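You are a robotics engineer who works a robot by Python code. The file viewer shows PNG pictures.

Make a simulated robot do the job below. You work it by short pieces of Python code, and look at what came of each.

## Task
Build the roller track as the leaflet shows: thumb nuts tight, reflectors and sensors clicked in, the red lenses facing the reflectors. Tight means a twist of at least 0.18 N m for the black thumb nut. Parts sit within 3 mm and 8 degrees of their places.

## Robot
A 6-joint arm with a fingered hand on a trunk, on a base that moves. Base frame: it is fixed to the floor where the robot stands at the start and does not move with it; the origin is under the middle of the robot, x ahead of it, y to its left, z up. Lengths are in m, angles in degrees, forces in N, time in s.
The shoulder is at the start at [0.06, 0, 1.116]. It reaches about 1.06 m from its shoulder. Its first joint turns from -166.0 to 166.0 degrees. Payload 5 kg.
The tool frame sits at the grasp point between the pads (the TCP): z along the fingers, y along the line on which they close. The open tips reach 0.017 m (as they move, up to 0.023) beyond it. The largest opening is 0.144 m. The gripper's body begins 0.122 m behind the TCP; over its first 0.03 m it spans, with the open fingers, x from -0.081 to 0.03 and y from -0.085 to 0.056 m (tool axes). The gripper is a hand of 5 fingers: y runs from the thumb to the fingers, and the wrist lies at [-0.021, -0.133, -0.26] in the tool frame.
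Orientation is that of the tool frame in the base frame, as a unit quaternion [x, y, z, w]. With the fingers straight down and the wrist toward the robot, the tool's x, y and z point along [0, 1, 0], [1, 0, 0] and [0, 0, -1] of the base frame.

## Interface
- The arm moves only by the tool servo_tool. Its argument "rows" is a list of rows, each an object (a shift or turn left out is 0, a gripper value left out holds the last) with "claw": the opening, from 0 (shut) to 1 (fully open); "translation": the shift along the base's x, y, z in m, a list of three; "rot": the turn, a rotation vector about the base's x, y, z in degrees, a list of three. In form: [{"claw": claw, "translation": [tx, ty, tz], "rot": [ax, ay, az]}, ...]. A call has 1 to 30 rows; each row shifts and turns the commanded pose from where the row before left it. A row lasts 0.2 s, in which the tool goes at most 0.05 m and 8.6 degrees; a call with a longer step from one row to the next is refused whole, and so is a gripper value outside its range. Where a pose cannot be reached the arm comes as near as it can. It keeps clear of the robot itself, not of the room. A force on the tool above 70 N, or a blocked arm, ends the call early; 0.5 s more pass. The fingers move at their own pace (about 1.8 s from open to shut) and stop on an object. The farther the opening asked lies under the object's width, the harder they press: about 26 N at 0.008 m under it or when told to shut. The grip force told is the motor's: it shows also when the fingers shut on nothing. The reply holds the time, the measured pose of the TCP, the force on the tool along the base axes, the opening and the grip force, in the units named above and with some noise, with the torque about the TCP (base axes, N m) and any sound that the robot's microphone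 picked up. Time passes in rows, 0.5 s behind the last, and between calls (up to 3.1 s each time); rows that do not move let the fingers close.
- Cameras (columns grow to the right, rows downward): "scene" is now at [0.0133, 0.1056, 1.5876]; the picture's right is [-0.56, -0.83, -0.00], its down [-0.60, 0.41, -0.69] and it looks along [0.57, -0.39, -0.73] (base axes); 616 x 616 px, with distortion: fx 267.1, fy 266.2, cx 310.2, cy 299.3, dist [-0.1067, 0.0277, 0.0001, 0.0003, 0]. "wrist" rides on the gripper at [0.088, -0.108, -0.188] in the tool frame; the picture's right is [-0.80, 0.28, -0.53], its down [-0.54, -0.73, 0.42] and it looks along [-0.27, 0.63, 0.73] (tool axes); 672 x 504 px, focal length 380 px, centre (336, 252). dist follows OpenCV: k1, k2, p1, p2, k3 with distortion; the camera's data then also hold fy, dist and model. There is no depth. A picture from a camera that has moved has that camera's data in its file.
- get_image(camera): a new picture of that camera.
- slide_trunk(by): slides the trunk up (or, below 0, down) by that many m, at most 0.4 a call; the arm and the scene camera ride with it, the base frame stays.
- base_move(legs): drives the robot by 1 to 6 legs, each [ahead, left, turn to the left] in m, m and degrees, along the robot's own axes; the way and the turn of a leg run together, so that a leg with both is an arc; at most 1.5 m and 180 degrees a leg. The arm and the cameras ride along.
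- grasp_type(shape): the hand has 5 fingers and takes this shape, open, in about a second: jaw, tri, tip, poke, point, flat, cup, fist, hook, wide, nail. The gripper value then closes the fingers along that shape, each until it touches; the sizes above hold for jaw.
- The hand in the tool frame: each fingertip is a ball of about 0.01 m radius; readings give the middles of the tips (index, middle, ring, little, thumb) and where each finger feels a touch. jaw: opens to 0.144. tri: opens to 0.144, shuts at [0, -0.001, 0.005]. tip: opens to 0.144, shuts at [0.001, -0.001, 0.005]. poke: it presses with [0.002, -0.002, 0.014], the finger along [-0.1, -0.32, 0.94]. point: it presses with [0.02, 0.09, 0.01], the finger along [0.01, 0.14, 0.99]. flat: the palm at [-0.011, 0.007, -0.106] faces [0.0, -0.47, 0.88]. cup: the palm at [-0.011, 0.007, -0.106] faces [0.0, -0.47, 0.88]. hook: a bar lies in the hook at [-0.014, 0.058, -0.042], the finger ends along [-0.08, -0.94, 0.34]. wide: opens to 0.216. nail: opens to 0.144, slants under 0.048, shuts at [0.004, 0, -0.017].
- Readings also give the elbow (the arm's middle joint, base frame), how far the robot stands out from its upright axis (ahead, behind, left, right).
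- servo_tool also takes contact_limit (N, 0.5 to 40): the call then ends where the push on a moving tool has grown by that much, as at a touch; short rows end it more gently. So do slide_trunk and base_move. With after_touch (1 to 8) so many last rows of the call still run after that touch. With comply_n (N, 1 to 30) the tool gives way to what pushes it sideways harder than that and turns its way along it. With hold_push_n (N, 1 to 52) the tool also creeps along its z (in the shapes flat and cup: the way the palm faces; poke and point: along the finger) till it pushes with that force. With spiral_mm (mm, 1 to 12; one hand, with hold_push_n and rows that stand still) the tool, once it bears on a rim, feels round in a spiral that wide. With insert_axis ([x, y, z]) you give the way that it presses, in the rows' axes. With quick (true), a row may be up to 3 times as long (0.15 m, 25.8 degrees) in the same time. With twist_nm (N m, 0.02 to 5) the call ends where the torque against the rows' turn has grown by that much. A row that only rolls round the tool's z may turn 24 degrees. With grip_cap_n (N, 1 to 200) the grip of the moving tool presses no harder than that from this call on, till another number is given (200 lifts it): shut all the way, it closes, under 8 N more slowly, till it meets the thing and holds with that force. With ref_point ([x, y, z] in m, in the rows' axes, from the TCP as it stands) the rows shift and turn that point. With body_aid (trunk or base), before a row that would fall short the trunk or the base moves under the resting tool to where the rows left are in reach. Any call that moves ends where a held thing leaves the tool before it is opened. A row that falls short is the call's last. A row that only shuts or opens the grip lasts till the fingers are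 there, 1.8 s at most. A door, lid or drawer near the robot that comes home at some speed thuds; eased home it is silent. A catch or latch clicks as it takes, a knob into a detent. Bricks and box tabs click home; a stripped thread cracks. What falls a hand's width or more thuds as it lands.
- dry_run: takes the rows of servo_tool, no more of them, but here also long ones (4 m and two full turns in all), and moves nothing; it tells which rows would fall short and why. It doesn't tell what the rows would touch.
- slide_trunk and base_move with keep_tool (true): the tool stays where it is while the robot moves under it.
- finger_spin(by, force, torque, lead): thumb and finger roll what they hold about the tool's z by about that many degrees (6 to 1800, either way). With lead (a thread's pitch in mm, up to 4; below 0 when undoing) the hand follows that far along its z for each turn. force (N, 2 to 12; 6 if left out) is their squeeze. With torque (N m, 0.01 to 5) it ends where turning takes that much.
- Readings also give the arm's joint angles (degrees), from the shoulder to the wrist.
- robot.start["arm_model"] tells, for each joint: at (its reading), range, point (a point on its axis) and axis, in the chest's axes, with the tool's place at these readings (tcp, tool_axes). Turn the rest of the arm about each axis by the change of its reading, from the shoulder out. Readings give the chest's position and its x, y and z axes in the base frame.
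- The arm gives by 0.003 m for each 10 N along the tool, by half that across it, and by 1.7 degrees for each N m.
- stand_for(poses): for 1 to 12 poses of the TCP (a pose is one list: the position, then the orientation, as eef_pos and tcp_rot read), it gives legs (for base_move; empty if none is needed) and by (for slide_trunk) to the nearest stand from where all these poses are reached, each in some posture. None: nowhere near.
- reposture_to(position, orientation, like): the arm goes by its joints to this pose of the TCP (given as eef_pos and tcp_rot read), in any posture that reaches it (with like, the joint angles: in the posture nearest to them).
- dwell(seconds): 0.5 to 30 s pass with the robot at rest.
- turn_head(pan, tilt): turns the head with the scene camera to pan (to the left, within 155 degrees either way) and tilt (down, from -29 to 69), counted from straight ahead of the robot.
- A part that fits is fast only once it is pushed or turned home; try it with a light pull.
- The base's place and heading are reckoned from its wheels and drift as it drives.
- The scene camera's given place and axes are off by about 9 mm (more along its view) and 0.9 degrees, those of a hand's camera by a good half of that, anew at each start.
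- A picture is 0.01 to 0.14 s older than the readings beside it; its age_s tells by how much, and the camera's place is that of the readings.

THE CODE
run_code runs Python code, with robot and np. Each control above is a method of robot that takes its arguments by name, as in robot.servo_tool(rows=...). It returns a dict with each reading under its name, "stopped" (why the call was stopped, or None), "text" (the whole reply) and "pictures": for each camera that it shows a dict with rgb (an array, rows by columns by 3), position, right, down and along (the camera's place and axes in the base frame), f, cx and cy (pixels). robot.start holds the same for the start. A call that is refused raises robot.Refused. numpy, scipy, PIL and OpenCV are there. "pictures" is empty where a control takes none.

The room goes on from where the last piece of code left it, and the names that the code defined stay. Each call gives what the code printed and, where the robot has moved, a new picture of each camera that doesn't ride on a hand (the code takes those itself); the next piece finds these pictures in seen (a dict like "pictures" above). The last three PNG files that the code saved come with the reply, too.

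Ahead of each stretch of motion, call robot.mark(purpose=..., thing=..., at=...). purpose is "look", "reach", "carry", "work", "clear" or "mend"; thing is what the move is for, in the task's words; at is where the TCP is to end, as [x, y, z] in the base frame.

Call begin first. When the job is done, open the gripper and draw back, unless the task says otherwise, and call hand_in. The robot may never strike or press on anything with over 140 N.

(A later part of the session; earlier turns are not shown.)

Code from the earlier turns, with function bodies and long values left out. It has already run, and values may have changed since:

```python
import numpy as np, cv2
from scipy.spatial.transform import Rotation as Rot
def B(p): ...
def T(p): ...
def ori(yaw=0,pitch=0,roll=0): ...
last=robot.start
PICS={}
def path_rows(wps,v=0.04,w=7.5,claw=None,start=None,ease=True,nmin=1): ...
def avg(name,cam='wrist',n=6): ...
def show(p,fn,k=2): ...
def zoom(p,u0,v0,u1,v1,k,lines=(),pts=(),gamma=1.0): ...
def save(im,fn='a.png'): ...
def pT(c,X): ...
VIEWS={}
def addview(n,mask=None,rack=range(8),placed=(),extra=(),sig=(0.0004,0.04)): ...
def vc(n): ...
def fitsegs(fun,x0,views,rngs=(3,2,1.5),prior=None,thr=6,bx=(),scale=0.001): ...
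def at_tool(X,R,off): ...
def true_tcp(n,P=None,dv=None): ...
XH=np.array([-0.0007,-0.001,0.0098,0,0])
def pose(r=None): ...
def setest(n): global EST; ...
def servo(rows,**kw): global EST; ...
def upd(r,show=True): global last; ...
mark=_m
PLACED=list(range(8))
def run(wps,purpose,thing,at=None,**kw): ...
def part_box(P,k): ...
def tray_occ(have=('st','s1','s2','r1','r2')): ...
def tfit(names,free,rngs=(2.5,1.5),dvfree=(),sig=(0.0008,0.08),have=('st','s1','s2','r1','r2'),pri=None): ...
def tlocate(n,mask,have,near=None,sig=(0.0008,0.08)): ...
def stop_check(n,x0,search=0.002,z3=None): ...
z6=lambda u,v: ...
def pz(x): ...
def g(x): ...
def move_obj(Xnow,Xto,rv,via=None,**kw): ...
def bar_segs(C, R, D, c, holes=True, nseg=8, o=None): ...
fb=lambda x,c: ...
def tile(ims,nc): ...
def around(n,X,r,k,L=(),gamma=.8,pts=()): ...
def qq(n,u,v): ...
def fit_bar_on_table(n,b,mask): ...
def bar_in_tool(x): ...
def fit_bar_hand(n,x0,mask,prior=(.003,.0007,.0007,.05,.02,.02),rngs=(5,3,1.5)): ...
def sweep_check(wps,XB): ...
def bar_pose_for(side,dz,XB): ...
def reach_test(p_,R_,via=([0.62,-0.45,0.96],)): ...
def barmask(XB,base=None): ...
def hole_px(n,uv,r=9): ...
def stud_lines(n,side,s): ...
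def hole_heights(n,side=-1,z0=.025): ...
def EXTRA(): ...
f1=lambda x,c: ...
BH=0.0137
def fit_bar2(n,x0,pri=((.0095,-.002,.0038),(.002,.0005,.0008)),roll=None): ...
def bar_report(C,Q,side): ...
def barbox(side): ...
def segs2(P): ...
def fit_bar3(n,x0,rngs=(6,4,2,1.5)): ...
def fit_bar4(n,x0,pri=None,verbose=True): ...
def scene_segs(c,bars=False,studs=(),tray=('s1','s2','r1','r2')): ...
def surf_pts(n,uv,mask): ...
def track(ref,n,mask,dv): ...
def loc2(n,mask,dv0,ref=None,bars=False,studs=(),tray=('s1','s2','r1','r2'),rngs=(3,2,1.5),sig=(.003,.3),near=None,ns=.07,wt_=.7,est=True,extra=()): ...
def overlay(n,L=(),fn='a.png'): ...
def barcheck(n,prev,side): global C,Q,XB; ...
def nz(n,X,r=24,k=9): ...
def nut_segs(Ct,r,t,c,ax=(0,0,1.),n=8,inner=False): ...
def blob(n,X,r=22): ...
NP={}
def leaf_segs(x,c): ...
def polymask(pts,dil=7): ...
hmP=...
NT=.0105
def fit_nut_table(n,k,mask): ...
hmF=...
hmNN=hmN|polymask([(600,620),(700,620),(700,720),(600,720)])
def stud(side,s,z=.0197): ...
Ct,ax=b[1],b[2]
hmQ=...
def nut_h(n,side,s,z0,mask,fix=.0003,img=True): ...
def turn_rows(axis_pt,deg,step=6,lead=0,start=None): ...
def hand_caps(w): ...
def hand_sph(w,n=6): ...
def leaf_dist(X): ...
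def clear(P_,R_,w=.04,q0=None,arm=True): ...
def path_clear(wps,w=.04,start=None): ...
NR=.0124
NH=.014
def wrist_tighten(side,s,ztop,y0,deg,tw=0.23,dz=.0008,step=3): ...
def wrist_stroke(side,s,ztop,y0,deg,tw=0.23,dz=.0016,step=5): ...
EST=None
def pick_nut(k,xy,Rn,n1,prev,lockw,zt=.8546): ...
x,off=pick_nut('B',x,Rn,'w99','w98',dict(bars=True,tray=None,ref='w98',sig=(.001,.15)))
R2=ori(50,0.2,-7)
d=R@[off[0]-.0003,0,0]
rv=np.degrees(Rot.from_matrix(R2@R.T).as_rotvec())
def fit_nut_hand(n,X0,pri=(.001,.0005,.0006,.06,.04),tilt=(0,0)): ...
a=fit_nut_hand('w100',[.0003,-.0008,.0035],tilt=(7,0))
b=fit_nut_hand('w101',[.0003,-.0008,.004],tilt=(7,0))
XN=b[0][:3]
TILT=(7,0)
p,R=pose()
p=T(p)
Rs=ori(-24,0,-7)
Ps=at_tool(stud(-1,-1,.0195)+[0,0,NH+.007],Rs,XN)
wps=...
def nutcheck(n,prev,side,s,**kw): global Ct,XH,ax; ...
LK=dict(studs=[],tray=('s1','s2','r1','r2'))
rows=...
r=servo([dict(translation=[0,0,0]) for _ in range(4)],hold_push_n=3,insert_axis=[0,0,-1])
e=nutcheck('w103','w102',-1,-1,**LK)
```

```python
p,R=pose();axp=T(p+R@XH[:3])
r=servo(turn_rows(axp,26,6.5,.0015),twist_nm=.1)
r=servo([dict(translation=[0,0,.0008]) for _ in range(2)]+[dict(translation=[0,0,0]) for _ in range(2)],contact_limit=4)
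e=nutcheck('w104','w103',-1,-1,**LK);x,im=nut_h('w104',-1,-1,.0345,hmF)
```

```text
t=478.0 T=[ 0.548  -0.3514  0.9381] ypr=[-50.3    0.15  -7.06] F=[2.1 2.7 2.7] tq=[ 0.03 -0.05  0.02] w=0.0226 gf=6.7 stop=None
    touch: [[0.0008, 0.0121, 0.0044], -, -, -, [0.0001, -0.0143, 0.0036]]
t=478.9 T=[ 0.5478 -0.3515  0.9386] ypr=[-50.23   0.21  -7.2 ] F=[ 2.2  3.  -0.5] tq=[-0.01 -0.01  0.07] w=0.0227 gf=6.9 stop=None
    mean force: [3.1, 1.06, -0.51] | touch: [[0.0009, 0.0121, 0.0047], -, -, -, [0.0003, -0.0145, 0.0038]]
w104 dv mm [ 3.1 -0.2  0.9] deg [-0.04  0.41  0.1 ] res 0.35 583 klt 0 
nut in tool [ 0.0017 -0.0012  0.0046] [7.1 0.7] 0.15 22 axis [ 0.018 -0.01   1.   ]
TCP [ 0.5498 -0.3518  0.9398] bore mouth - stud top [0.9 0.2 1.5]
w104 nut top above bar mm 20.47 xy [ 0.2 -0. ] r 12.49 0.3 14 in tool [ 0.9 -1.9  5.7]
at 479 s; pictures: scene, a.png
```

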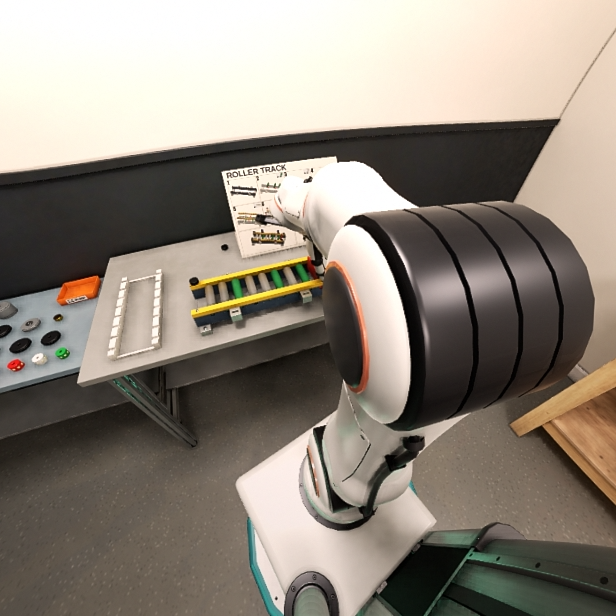

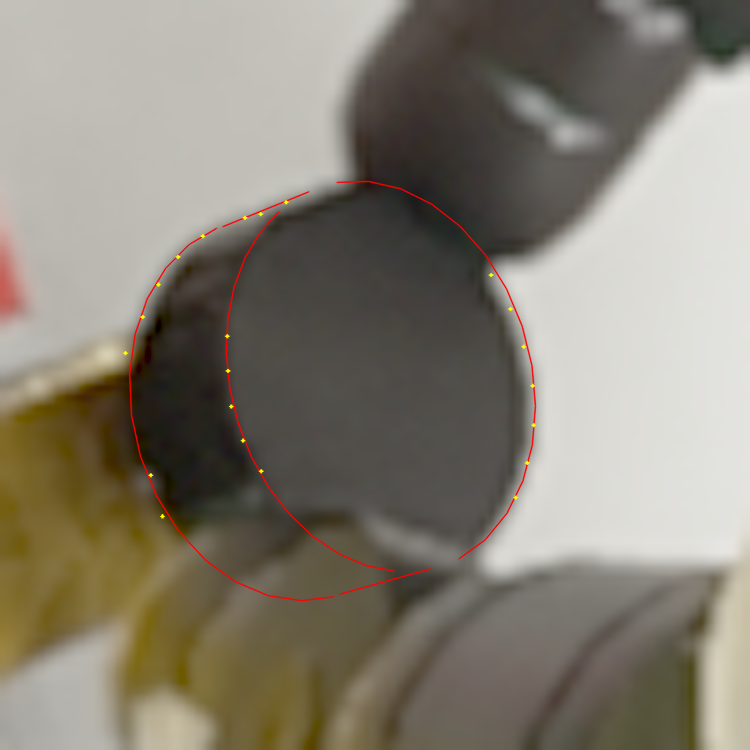

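```python
def unload():
    global EST
    F=np.array(last.get('mean force',last['contact_force']));p,R=pose();EST=(p-F*[.00045,.00045,.0003],R)
unload()
Xn=stud(-1,-1,.0345);Rg=ori(-24,0,0);Pg=at_tool(Xn,Rg,[.0003,-.0006,.0015])
mark('work','black thumb nut',Pg)
r=servo([dict(claw=.235)]+path_rows([(Pg,Rg)],w=7,ease=False)+[dict(translation=[0,0,0])])
avg('w105');loc2('w105',hmNN,VIEWS['w103']['dv'],bars=True,near=stud(-1,-1),rngs=(4,2.5,1.5),**LK);x,im=nut_h('w105',-1,-1,.0345,hmQ);save(im,'a.png')
```

```text
t=481.4 T=[ 0.549  -0.3505  0.9359] ypr=[-23.98  -0.53   0.3 ] F=[ 0.4  1.  -0.2] tq=[-0.01 -0.    0.04] w=0.0341 gf=0.1 stop=None
w105 dv mm [2.2 0.  0.4] deg [0.07 0.48 0.05] res 0.23 366 klt 0 
w105 nut top above bar mm 21.16 xy [0.1 0. ] r 12.41 0.14 19 in tool [-0.4 -0.8  0.8]
at 481 s; pictures: scene, a.png
```

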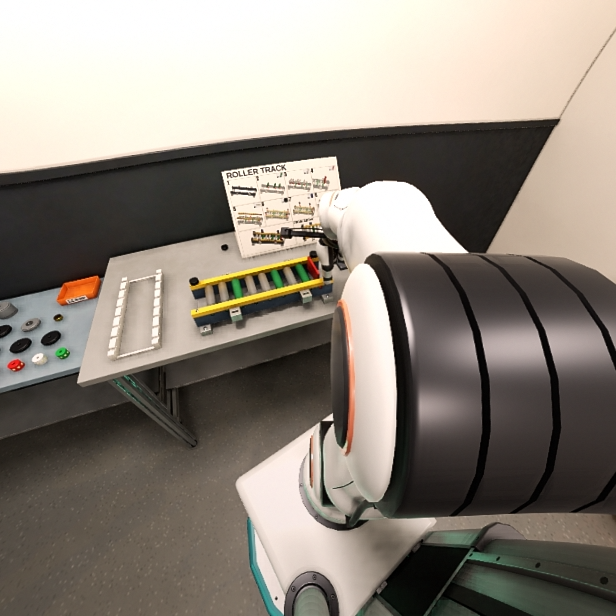

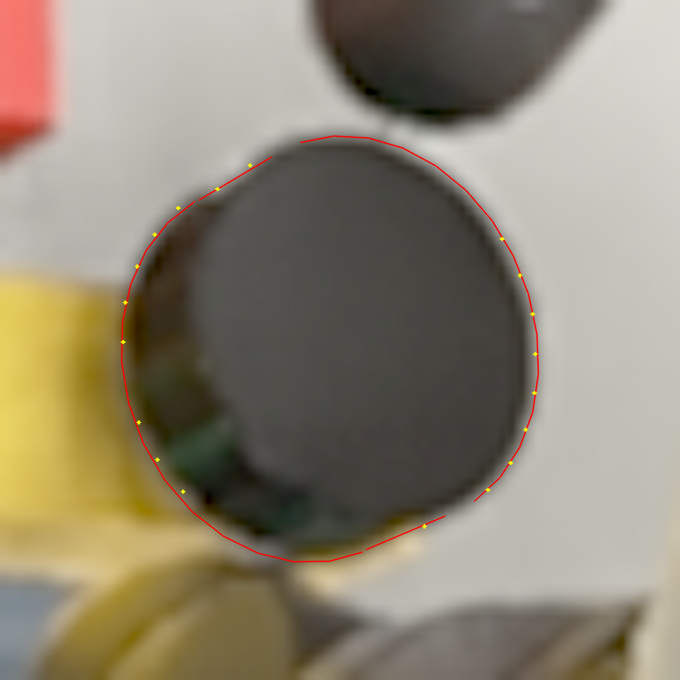

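```python
r=upd(robot.finger_spin(by=765,force=7,torque=0.06,lead=1.45));EST=None
avg('w106');loc2('w106',hmNN,VIEWS['w105']['dv'],bars=True,near=stud(-1,-1),**LK);x,im=nut_h('w106',-1,-1,.0318,hmQ);save(im,'a.png')
if not r['stopped'] and .0168<x[2]-BH<.019:
    r=upd(robot.finger_spin(by=630,force=11,torque=0.11,lead=1.1));EST=None
    avg('w107');loc2('w107',hmNN,VIEWS['w106']['dv'],bars=True,near=stud(-1,-1),**LK);x,im=nut_h('w107',-1,-1,.030,hmQ);save(im,'a.png')
```

```text
t=519.7 T=[ 0.5484 -0.3499  0.9309] ypr=[-24.02  -0.44   0.4 ] F=[ 0.7 -1.   0.5] tq=[-0.02  0.   -0.01] w=0.0315 gf=0.0 stop=None
    mean force: [-0.35, 0.1, -0.09] | fingers rolled: 764.0 | strokes: 18
w106 dv mm [ 2.7 -0.2  2.1] deg [ 0.04  0.41 -0.01] res 0.22 363 klt 0 
w106 nut top above bar mm 18.06 xy [0.1 0.1] r 12.42 0.22 20 in tool [-0.6 -0.8  0.8]
t=554.3 T=[ 0.5509 -0.3508  0.9287] ypr=[-24.12  -0.53   0.37] F=[ 0.4 -1.7  0.7] tq=[-0.02  0.03  0.01] w=0.0222 gf=9.1 stop=the wrist has no room to roll
    mean force: [0.74, -0.67, -0.04] | touch: [[-0.0002, 0.0125, 0.0057], -, -, -, [-0.0001, -0.0137, 0.0036]] | fingers rolled: 544.0 | strokes: 13 | stopped: the wrist has no room to roll
w107 dv mm [ 1.3 -0.1  2.3] deg [0.06 0.43 0.07] res 0.2 360 klt 0 
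w107 nut top above bar mm 16.01 xy [0.1 0.1] r 12.44 0.1 19 in tool [-0.5 -2.1  0.8]
at 554 s; pictures: scene, a.png
```

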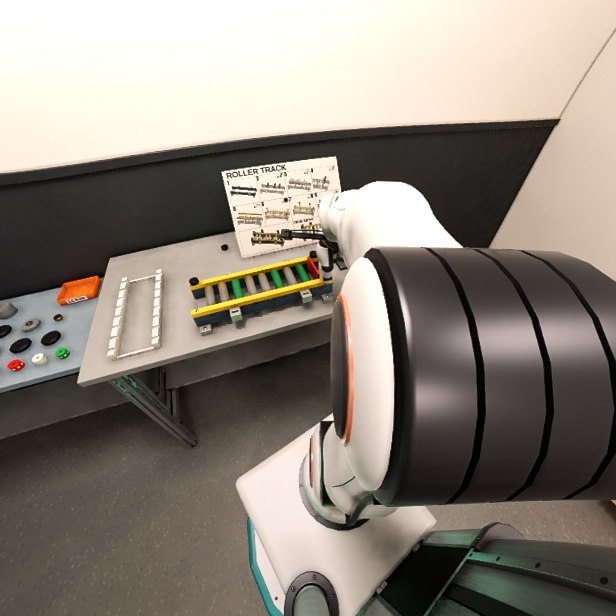

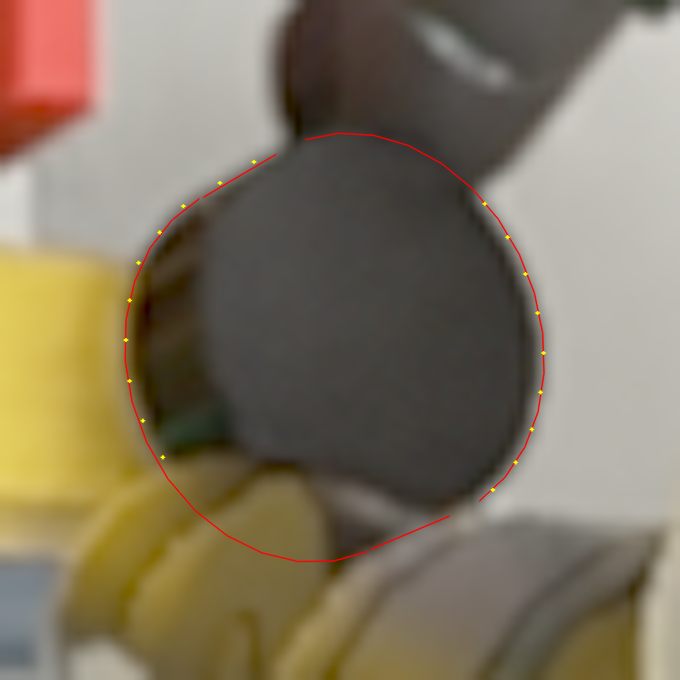

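```python
def regrip(side,s,ztop,y0,n,prev,LK,dz=.0006):
    unload();Xn=stud(side,s,ztop);Rg=ori(y0,0,0);Pg=at_tool(Xn,Rg,[.0007,-.0006,dz])
    mark('work','black thumb nut',Pg)
    r=servo([dict(claw=.23)]+path_rows([(Pg,Rg)],w=8,ease=False)+[dict(translation=[0,0,0])])
    avg(n);loc2(n,hmNN,VIEWS[prev]['dv'],bars=True,near=stud(side,s),rngs=(4,2.5,1.5),**LK);x,im=nut_h(n,side,s,ztop,hmQ);save(im,'a.png')
    p,R=pose();d=at_tool(stud(side,s,x[2])+[x[0],x[1],0],R,[.0007,-.0008,dz])-T(p);print('shift',d);assert np.linalg.norm(d)<.004
    r=servo([dict(translation=list(B(d))),dict(claw=0.0)],grip_cap_n=8)
    r=servo([dict(translation=[0,0,0]) for _ in range(2)],grip_cap_n=20);print(r['fingertips'][0],r['fingertips'][4]);return r
def twist(deg,tw=.25,step=3):
    p,R=pose();axp=T(p+R@[.0006,-.0004,0])
    r=servo(turn_rows(axp,deg,step,0),twist_nm=tw);print(r['fingertips'][0],r['fingertips'][4]);return r
r=regrip(-1,-1,x[2],-4,'w108','w107',LK)
if abs(r['fingertips'][0][0])<.003 and abs(r['torque'][2])<.13: r=twist(39)
```

```text
t=556.8 T=[ 0.5493 -0.3504  0.9298] ypr=[-4.01 -0.46  0.2 ] F=[ 0.1 -0.2  0. ] tq=[-0.04 -0.01  0.  ] w=0.0319 gf=0.1 stop=None
w108 dv mm [ 1.3 -0.8  1.7] deg [-0.01  0.32  0.06] res 0.17 408 klt 0 
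w108 nut top above bar mm 16.06 xy [0. 0.] r 12.44 0.18 20 in tool [ 0.8 -1.   1.2]
shift [-0.0002  0.0001 -0.0006]
t=558.5 T=[ 0.5492 -0.3504  0.9293] ypr=[-4.14 -0.48  0.23] F=[ 1.1 -0.6  0.3] tq=[-0.01 -0.04 -0.02] w=0.021 gf=8.1 stop=None
    touch: [[0.0014, 0.0116, 0.0059], -, -, -, [-0.0007, -0.0128, 0.0041]]
t=559.2 T=[ 0.5482 -0.3503  0.9302] ypr=[-4.18 -0.47  0.25] F=[ 1.4 -1.6 -0.4] tq=[ 0.02 -0.03 -0.03] w=0.0205 gf=20.1 stop=None
    mean force: [1.05, -1.14, 0.85] | touch: [[0.0007, 0.0134, 0.0053], -, -, -, [-0.0003, -0.0133, 0.0042]]
[0.0011, 0.0187, 0.0062] [0.0003, -0.021, 0.0038]
t=561.9 T=[ 0.5503 -0.3511  0.9289] ypr=[-26.95  -0.58   0.17] F=[0.3 0.7 2. ] tq=[ 0.03 -0.02  0.24] w=0.0202 gf=20.5 stop=stopped in row 9: the torque grew by the amount asked; the commanded pose is now the measured one
    touch: [[-0.0011, 0.0119, 0.0056], -, -, -, [-0.0019, -0.0126, 0.0038]]
[0.0003, 0.0191, 0.005] [-0.0038, -0.0212, 0.0035]
at 562 s; pictures: scene, a.png
```

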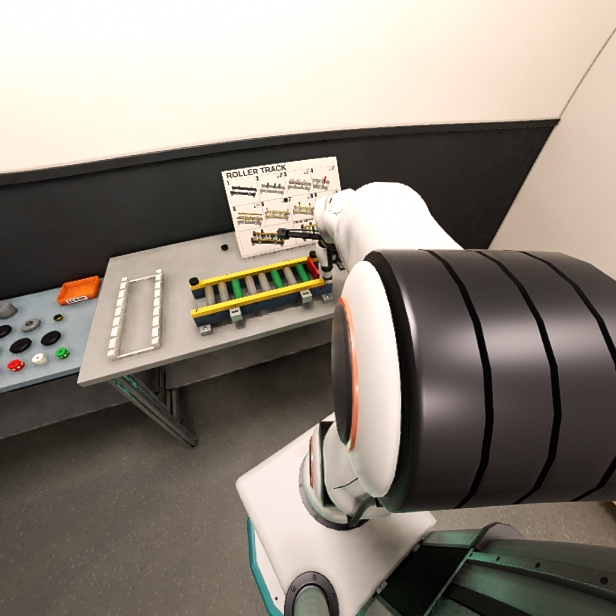

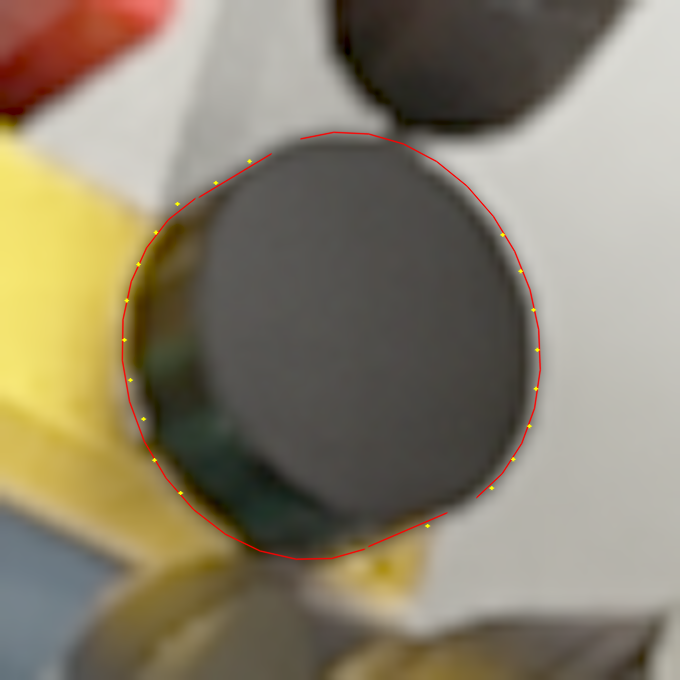

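```python
EST=None;p,R=pose();p=T(p)
k='A';Rn=ori(24,0,-17);Pn=at_tool([NP[k][0],NP[k][1],.8546],Rn,[.0003,-.001,.0036])
wps=[(p+[0,0,.028],R),(p+[.05,.07,.052],ori(-10,0,-4)),(np.array([.78,-.095,.975]),ori(20,0,-15)),(Pn+[-.015,.018,.06],Rn),(Pn+[0,0,.025],Rn)]
print(path_clear(wps,.037),clear(Pn,Rn,.037))
mark('clear','black thumb nut',p+[0,0,.025])
r=servo([dict(claw=.255),dict(translation=[0,0,.001])])
r=run(wps,'reach','black thumb nut',Pn,v=.034,still=1)
avg('w109');show(PICS['w109'],'b.png')
addview('w109',hmP,[],PLACED);VIEWS['w109']['dv']=np.array([.0012,-.0006,0,-.05,.15,.1]);setest('w109')
x=fit_nut_table('w109','A',hmP)
```

```text
leaflet clearance mm [252, 259, 258, 251, 240, 228, 217, 206, 195, 184, 173, 162, 150, 138, 126, 114, 104, 95, 85, 75, 65, 58, 42, 30, 28, 30, 26, 18, 15]
15 (20, array([-0.053, -0.006, -0.086]), 73, array([  6.,  47.,   0.,  59., -16.,  40., -28.]), np.float64(0.0))
t=563.6 T=[ 0.5496 -0.3513  0.9302] ypr=[-27.36  -0.56   0.2 ] F=[0.7 0.4 0.5] tq=[ 0.03 -0.   -0.02] w=0.0383 gf=0.1 stop=None
t=568.3 T=[ 0.9141 -0.0867  0.8836] ypr=[ 24.02   0.12 -16.97] F=[-0.6  0.5  0.1] tq=[0.02 0.   0.  ] w=0.0383 gf=0.1 stop=None
nut A [ 0.9145 -0.0895] [0.6058 0.0293] 0.15 1
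at 568 s; pictures: scene, b.png, a.png
```

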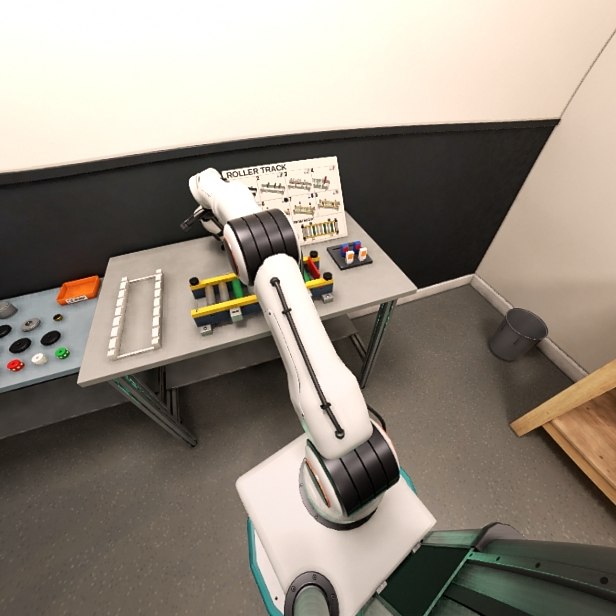

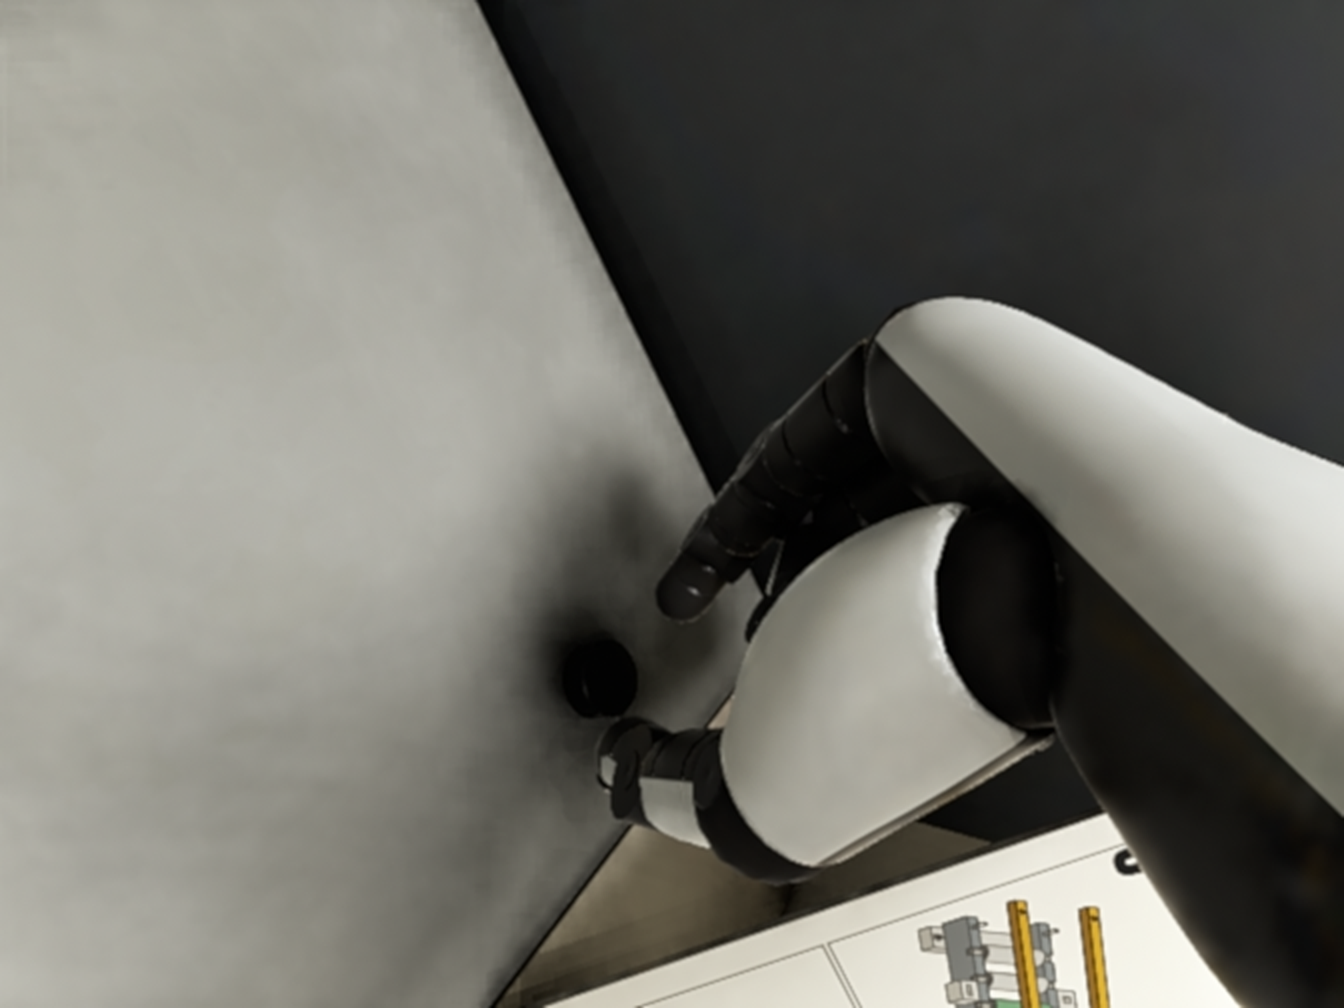

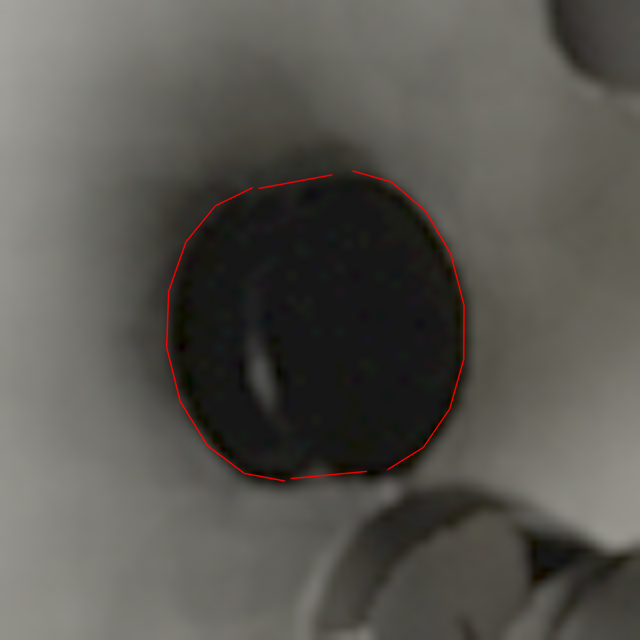

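```python
def fit_nut_table(n,k,mask,thr=4):
    f=lambda x,c:nut_segs([x[0],x[1],.8546],NR,NT,c,n=12)
    x,e,m,Ms=fitsegs(f,NP[k][:2],[(n,mask)],rngs=(4,2,1.5),thr=thr,prior=[.003,.003]);print('nut',k,x,(x-NP[k][:2])*1000,round(e,2),m)
    save(around(n,[*x,.85],40,8,[pT(vc(n),s) for s in nut_segs([x[0],x[1],.8546],NR,NT,vc(n))],gamma=.4,pts=[Ms[0]['m']]),'a.png');return x
x=fit_nut_table('w109','A',hmP)
Pn=at_tool([x[0],x[1],.8546-.001],Rn,[.0003,-.0007,.0046])
rows=path_rows([(Pn+[0,0,.007],Rn)],v=.005,ease=False)+[dict(translation=[0,0,-.002]) for _ in range(6)]
r=servo(rows,contact_limit=2.5)
avg('w110');addview('w110',hmP,[],PLACED);VIEWS['w110']['dv']=VIEWS['w109']['dv'].copy();p,R=true_tcp('w110')
tc=[t for t in r.get('touch',[]) if t is not None];print('TCP',p,'touch z',[(p+R@t)[2] for t in tc])
if tc: VIEWS['w110']['dv'][2]+=.8408-min((p+R@t)[2] for t in tc)
setest('w110');x=fit_nut_table('w110','A',hmP);p,R=true_tcp('w110');off=(np.r_[x,.8546]-p)@R;print(p,'nut in tool',off,[(p+R@np.array(r['fingertips'][i]))[2].round(4) for i in(0,4)])
```

```text
nut A [ 0.9146 -0.0905] [ 0.6719 -0.9842] 0.24 19
t=570.7 T=[ 0.9141 -0.0888  0.8601] ypr=[ 24.17   0.08 -17.06] F=[-0.1 -0.4  1.1] tq=[ 0.02 -0.    0.  ] w=0.0383 gf=0.0 stop=stopped in row 10: the force on the tool changed by as much as was asked; the commanded pose now lies on the row's line, as far along as the tool got
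    touch: [[0.0043, 0.031, 0.0183], -, -, -, -]
TCP [ 0.915  -0.0892  0.8598] touch z [np.float64(0.8408667008446316)]
nut A [ 0.9162 -0.0904] [ 2.3081 -0.9244] 0.15 13
[ 0.915  -0.0892  0.8597] nut in tool [-0.      0.0006  0.0053] [np.float64(0.8546), np.float64(0.8562)]
at 571 s; pictures: scene, a.png
```

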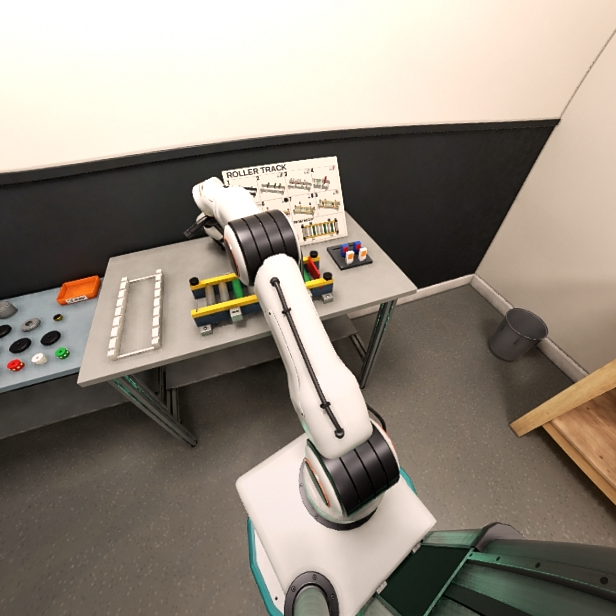

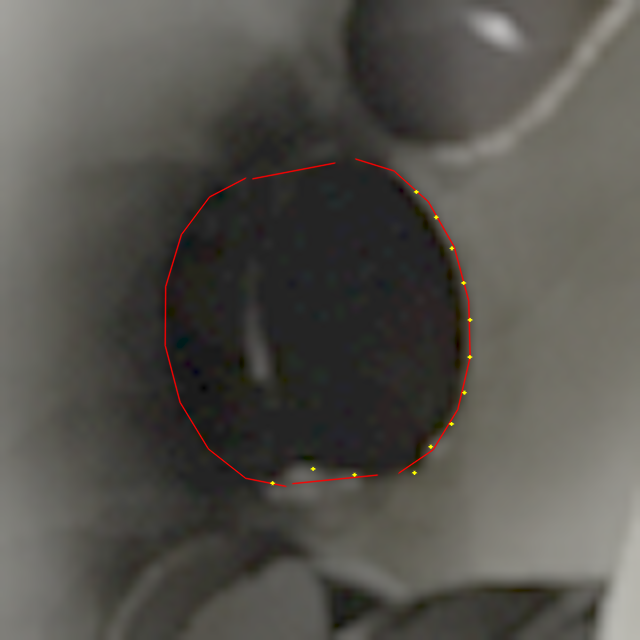

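```python
p,R=pose();R2=ori(24,-.6,-17);d=R@[off[0]-.0003,off[1]+.0007,0];d[2]=-.0011
rv=np.degrees(Rot.from_matrix(R2@R.T).as_rotvec())
r=servo([dict(translation=list(d),rot=list(rv),claw=.22),dict(claw=0.0)],grip_cap_n=7);print(r['fingertips'][0],r['fingertips'][4])
avg('w111')
mark('carry','black thumb nut',stud(-1,1,.037))
r=servo([dict(translation=list(B([-.001,.001,z]))) for z in(.003,.008)]);print(r['fingertips'][0],r['fingertips'][4])
avg('w112');save(tile([zoom(PICS[n],290,295,365,370,8,gamma=.35) for n in('w110','w111','w112')],3),'b.png')
for n in('w111','w112'): addview(n,hmNN,[],PLACED);VIEWS[n]['dv']=VIEWS['w110']['dv'].copy()
a=fit_nut_hand('w111',[.0003,-.0008,.0045],tilt=(17,0));b=fit_nut_hand('w112',[.0003,-.0008,.0048],tilt=(17,0));save(tile([a[3],b[3]],2),'a.png')
```

```text
t=571.8 T=[ 0.9154 -0.0887  0.8591] ypr=[ 23.64  -0.94 -17.01] F=[-1.1  1.2  2.6] tq=[-0.04  0.05 -0.03] w=0.0265 gf=5.5 stop=None
    touch: [[0.0014, 0.0106, 0.0049], -, -, -, [0.0025, -0.0205, 0.0089]]
[0.0021, 0.0196, 0.0057] [-0.0007, -0.0239, 0.0041]
t=572.7 T=[ 0.9134 -0.0861  0.8686] ypr=[ 23.62  -0.97 -16.99] F=[-0.5  0.5  0. ] tq=[ 0.03 -0.04  0.  ] w=0.0232 gf=3.9 stop=None
    touch: [[0.0, 0.0108, 0.005], -, -, -, [0.0007, -0.0143, 0.0042]]
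[0.0021, 0.0196, 0.0057] [-0.0007, -0.0239, 0.0041]
nut in tool [ 0.0004 -0.0009  0.0046] [17.3  0.6] 0.17 7 axis [-0.001 -0.006  1.   ]
nut in tool [ 0.0006 -0.001   0.005 ] [16.8  0.8] 0.23 9 axis [-0.001  0.003  1.   ]
at 573 s; pictures: scene, b.png, a.png
```

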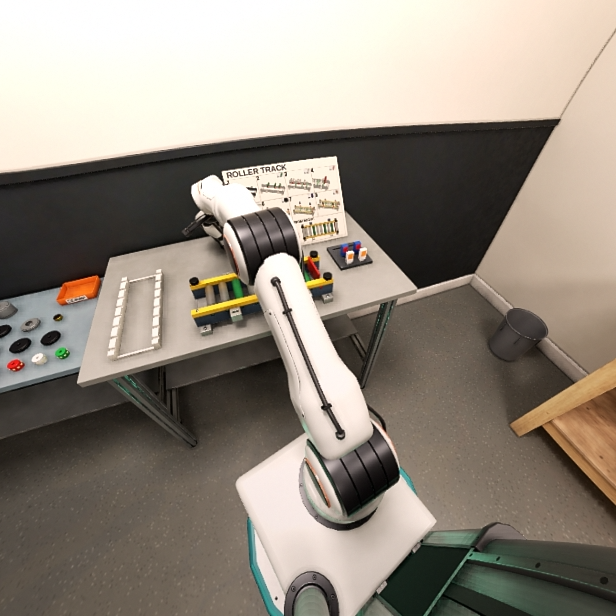

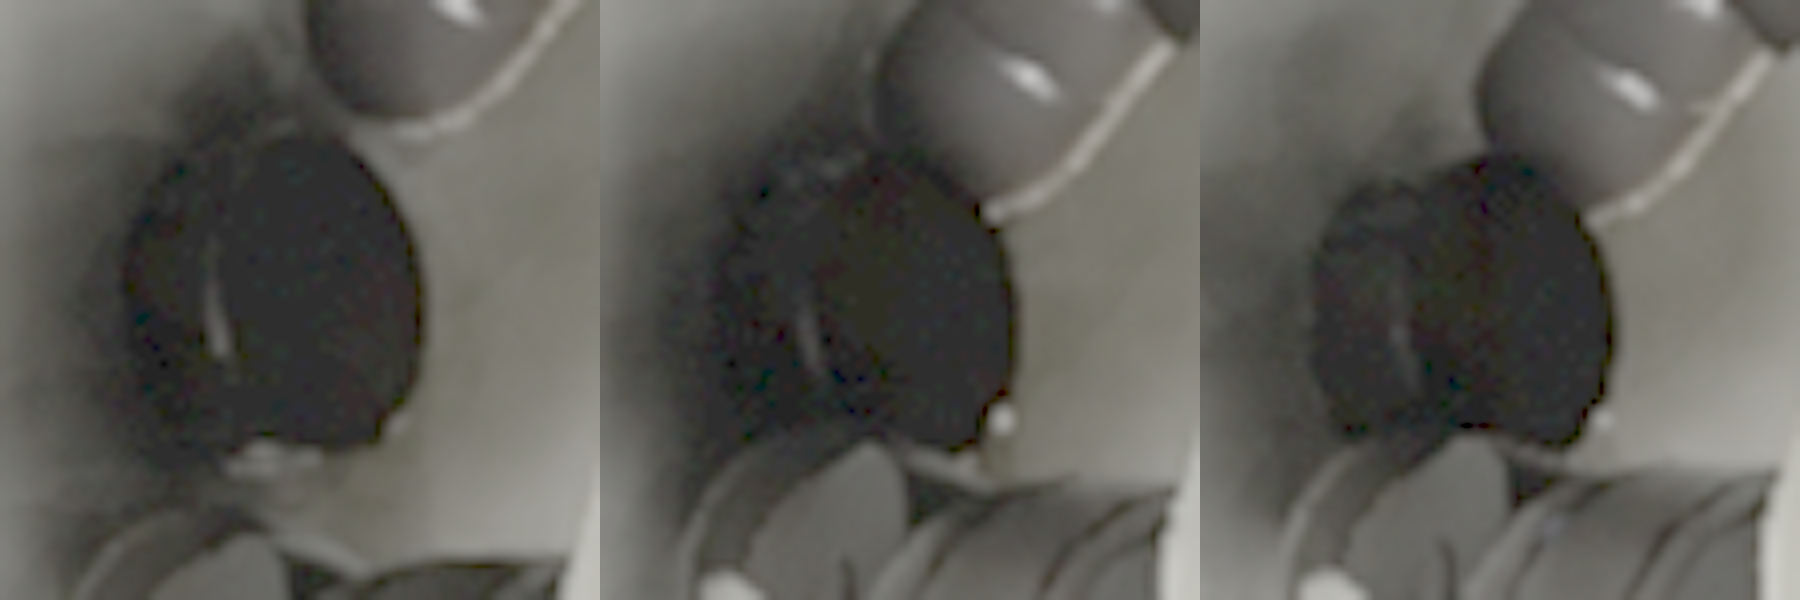

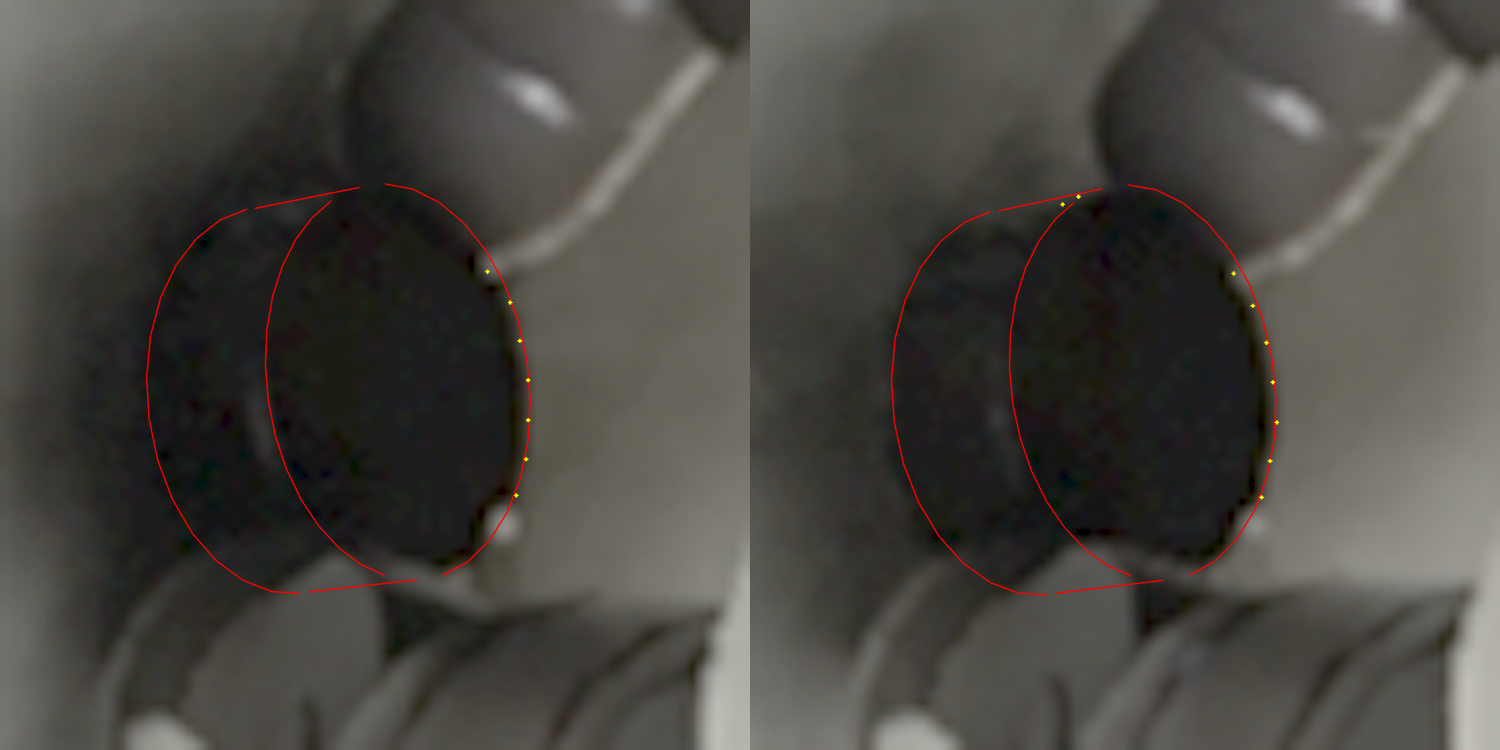

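```python
XN=np.array([.0006,-.0014,.0049]);TILT=(17,.8)
p,R=pose();p=T(p)
Rs=ori(24,-.8,-17);Ps=at_tool(stud(-1,1,.0195)+[0,0,NH+.007],Rs,XN);print(Ps)
wps=[(p+[-.035,.025,.03],R),(np.array([.75,-.01,.962]),Rs),(Ps+[.04,0,.022],Rs),(Ps+[.004,0,.011],Rs),(Ps,Rs)]
path_clear(wps,.025)
r=run(wps,'carry','black thumb nut',Ps-[0,0,.007],v=.028,w=7,still=1);print(r['fingertips'])
LK=dict(studs=[],tray=None)
e=nutcheck('w113',[.0012,0,.0005,0,.2,.1],-1,1,**LK);overlay('w113',stud_lines('w113',-1,1),fn='c.png')
```

```text
[0.5532 0.0191 0.9453]
leaflet clearance mm [20, 30, 37, 47, 61, 77, 95, 114, 132, 149, 164, 179, 194, 210, 226, 241, 257, 272, 287, 301, 305, 304]
t=577.2 T=[0.5522 0.0192 0.9451] ypr=[ 23.81  -1.21 -16.94] F=[ 0.6 -0.6 -0.7] tq=[-0.04  0.02  0.02] w=0.0217 gf=2.8 stop=None
    touch: [[0.0019, 0.0114, 0.0049], -, -, -, [0.0, -0.0136, 0.0034]]
[[0.0011, 0.0199, 0.0057], [-0.0121, -0.0049, -0.0771], [-0.0348, -0.009, -0.0866], [-0.0519, -0.0103, -0.0952], [-0.0008, -0.0238, 0.0043]]
w113 dv mm [1.1 0.4 0.5] deg [ 0.    0.18 -0.08] res 0.27 710 klt 0 
nut in tool [ 0.0005 -0.0014  0.0049] [17.1  1.4] 0.14 20 axis [ 0.007 -0.002  1.   ]
TCP [0.5526 0.0194 0.9451] bore mouth - stud top [-0.6  0.2  6.6]
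at 577 s; pictures: scene, a.png, c.png
```

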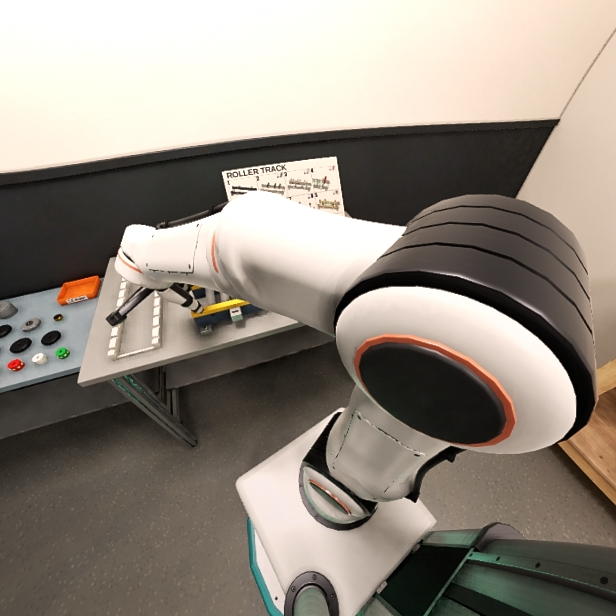

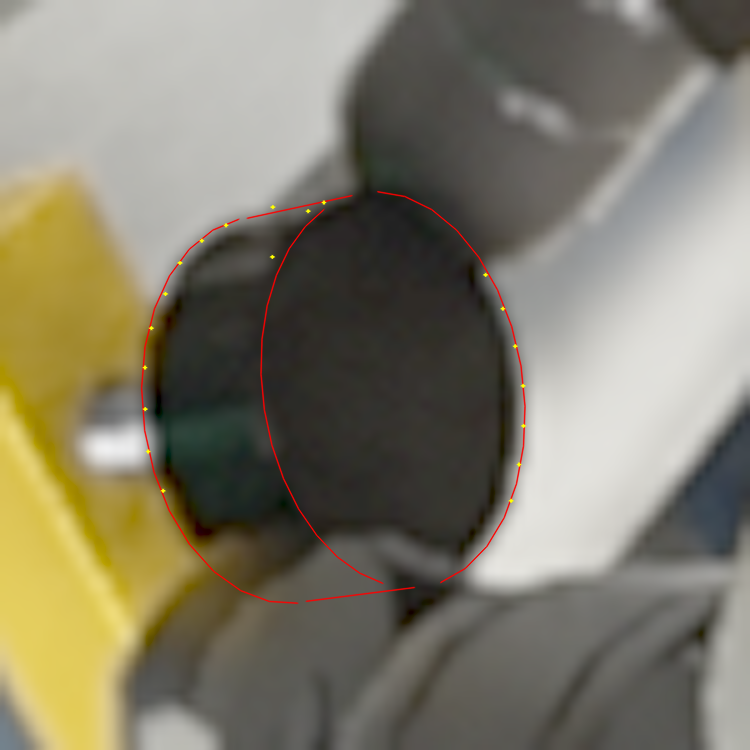

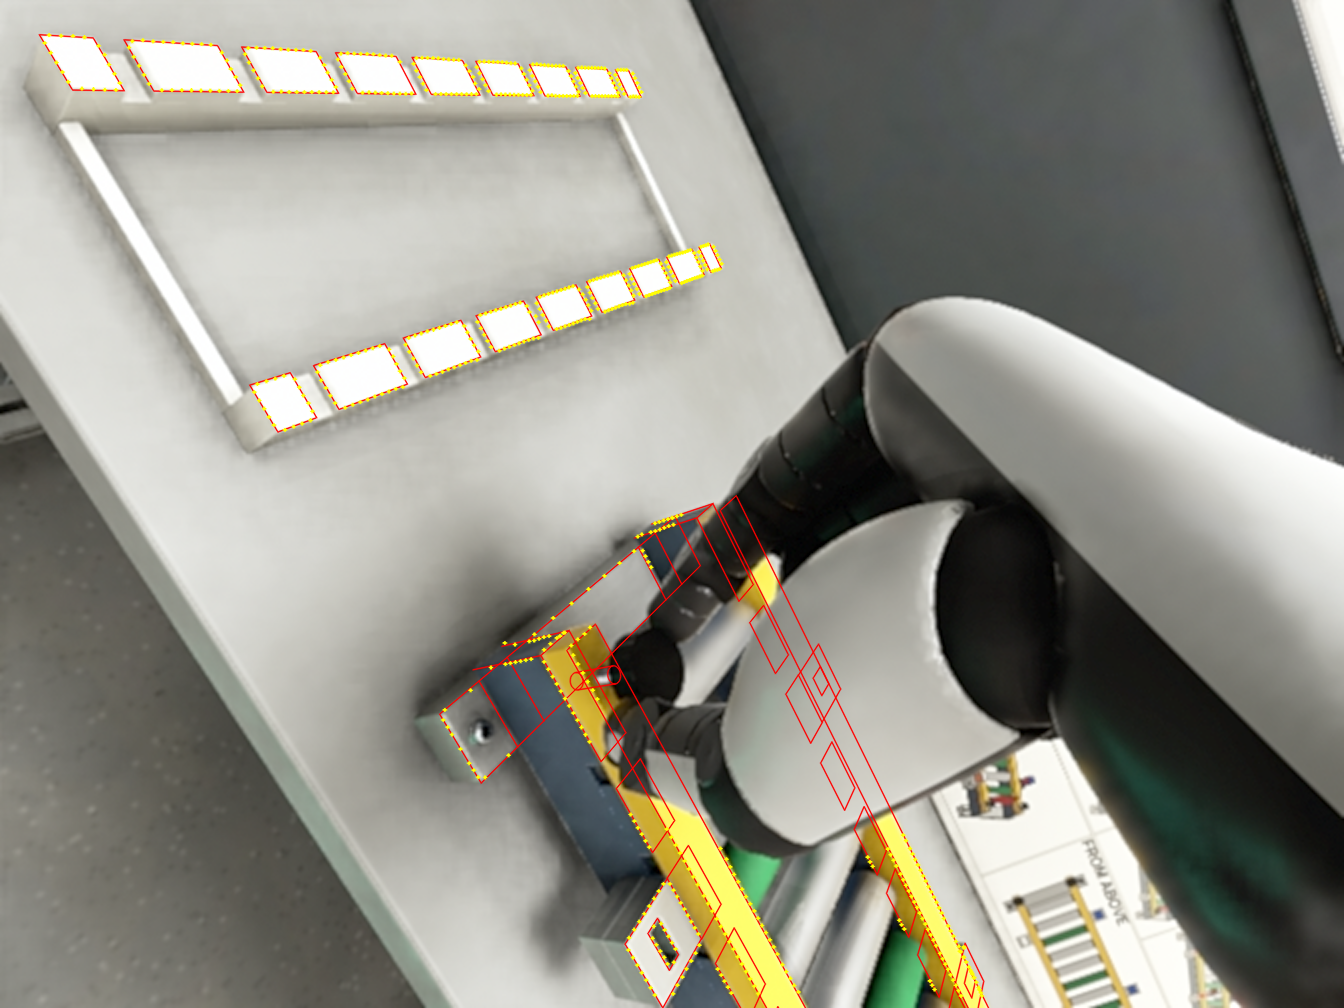

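```python
rows=[dict(translation=list(B([-e[0],-e[1],-.003]))),dict(translation=[0,0,-.0018])]+[dict(translation=[0,0,-.0008]) for _ in range(5)]
r=servo(rows,contact_limit=2)
mark('work','black thumb nut',T(pose()[0])-[0,0,.006])
r=servo([dict(translation=[0,0,0]) for _ in range(4)],hold_push_n=2,insert_axis=[0,0,-1],grip_cap_n=7.5)
e=nutcheck('w114','w113',-1,1,**LK);x,im=nut_h('w114',-1,1,.0345,hmF)
```

```text
t=579.2 T=[0.5535 0.019  0.9388] ypr=[ 23.84  -1.19 -16.99] F=[0.2 0.  0.3] tq=[ 0.01 -0.03  0.  ] w=0.0203 gf=4.5 stop=stopped in row 7: the force on the tool changed by as much as was asked; the commanded pose now lies on the row's line, as far along as the tool got
    touch: [[0.0, 0.0109, 0.0058], -, -, -, [-0.0003, -0.0136, 0.0033]]
t=580.1 T=[0.5534 0.0188 0.9384] ypr=[ 23.83  -1.14 -17.  ] F=[-0.5  0.6  1.5] tq=[-0.01  0.01  0.04] w=0.022 gf=3.1 stop=None
    mean force: [0.3, 0.38, 1.1] | touch: [[-0.0007, 0.0114, 0.0058], -, -, -, [-0.0001, -0.0143, 0.0036]]
w114 dv mm [1.  0.4 0.4] deg [ 0.04  0.14 -0.11] res 0.25 690 klt 0 
nut in tool [ 0.0006 -0.0013  0.0048] [17.5  0.9] 0.07 18 axis [ 0.001 -0.01   1.   ]
TCP [0.5539 0.0189 0.9383] bore mouth - stud top [ 0.8  0.  -0.1]
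w114 nut top above bar mm 20.46 xy [0.1 0.1] r 12.41 0.14 16 in tool [ 0.8 -2.   4.1]
at 580 s; pictures: scene, a.png
```

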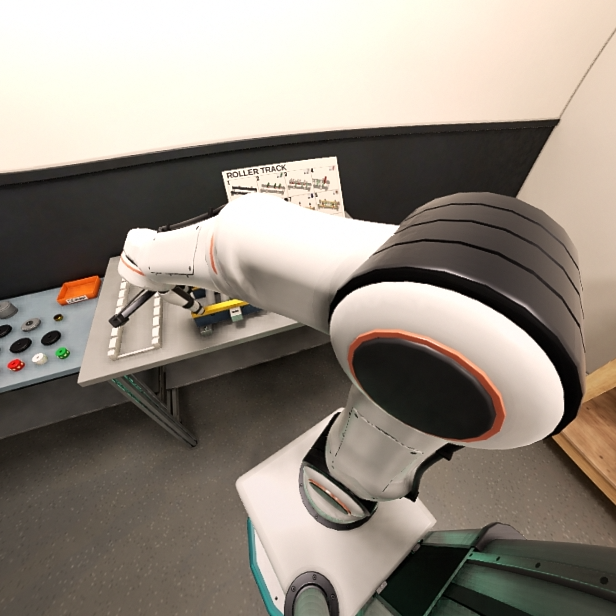

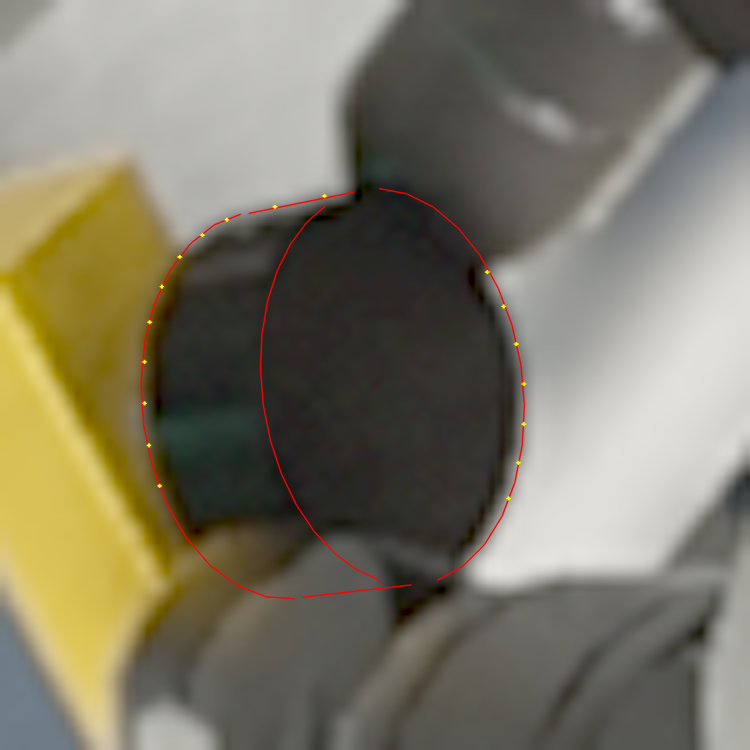

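```python
p,R=pose();axp=T(p+R@XH[:3])
r=servo(turn_rows(axp,30,6,.005)+[dict(translation=[0,0,0]) for _ in range(2)],twist_nm=.1)
e=nutcheck('w115','w114',-1,1,**LK);x,im=nut_h('w115',-1,1,.0345,hmF);save(im,'b.png')
```

```text
t=581.6 T=[0.5547 0.0186 0.9379] ypr=[ -6.35  -1.35 -17.16] F=[ 0.4 -0.4  1.1] tq=[-0.01 -0.02  0.04] w=0.0209 gf=7.5 stop=None
    mean force: [-0.59, -0.88, 2.73] | touch: [[-0.0002, 0.0113, 0.0062], -, -, -, [0.0, -0.0139, 0.0043]]
w115 dv mm [0.7 0.1 0.7] deg [ 0.09  0.17 -0.05] res 0.26 570 klt 0 
nut in tool [-0.0001 -0.0015  0.0049] [16.1  1.6] 0.19 20 axis [0.009 0.016 1.   ]
TCP [0.5548 0.0189 0.938 ] bore mouth - stud top [ 0.8 -0.5 -0.3]
w115 nut top above bar mm 20.19 xy [0.1 0.1] r 12.46 0.12 13 in tool [-0.1 -2.4  4.4]
at 582 s; pictures: scene, a.png, b.png
```

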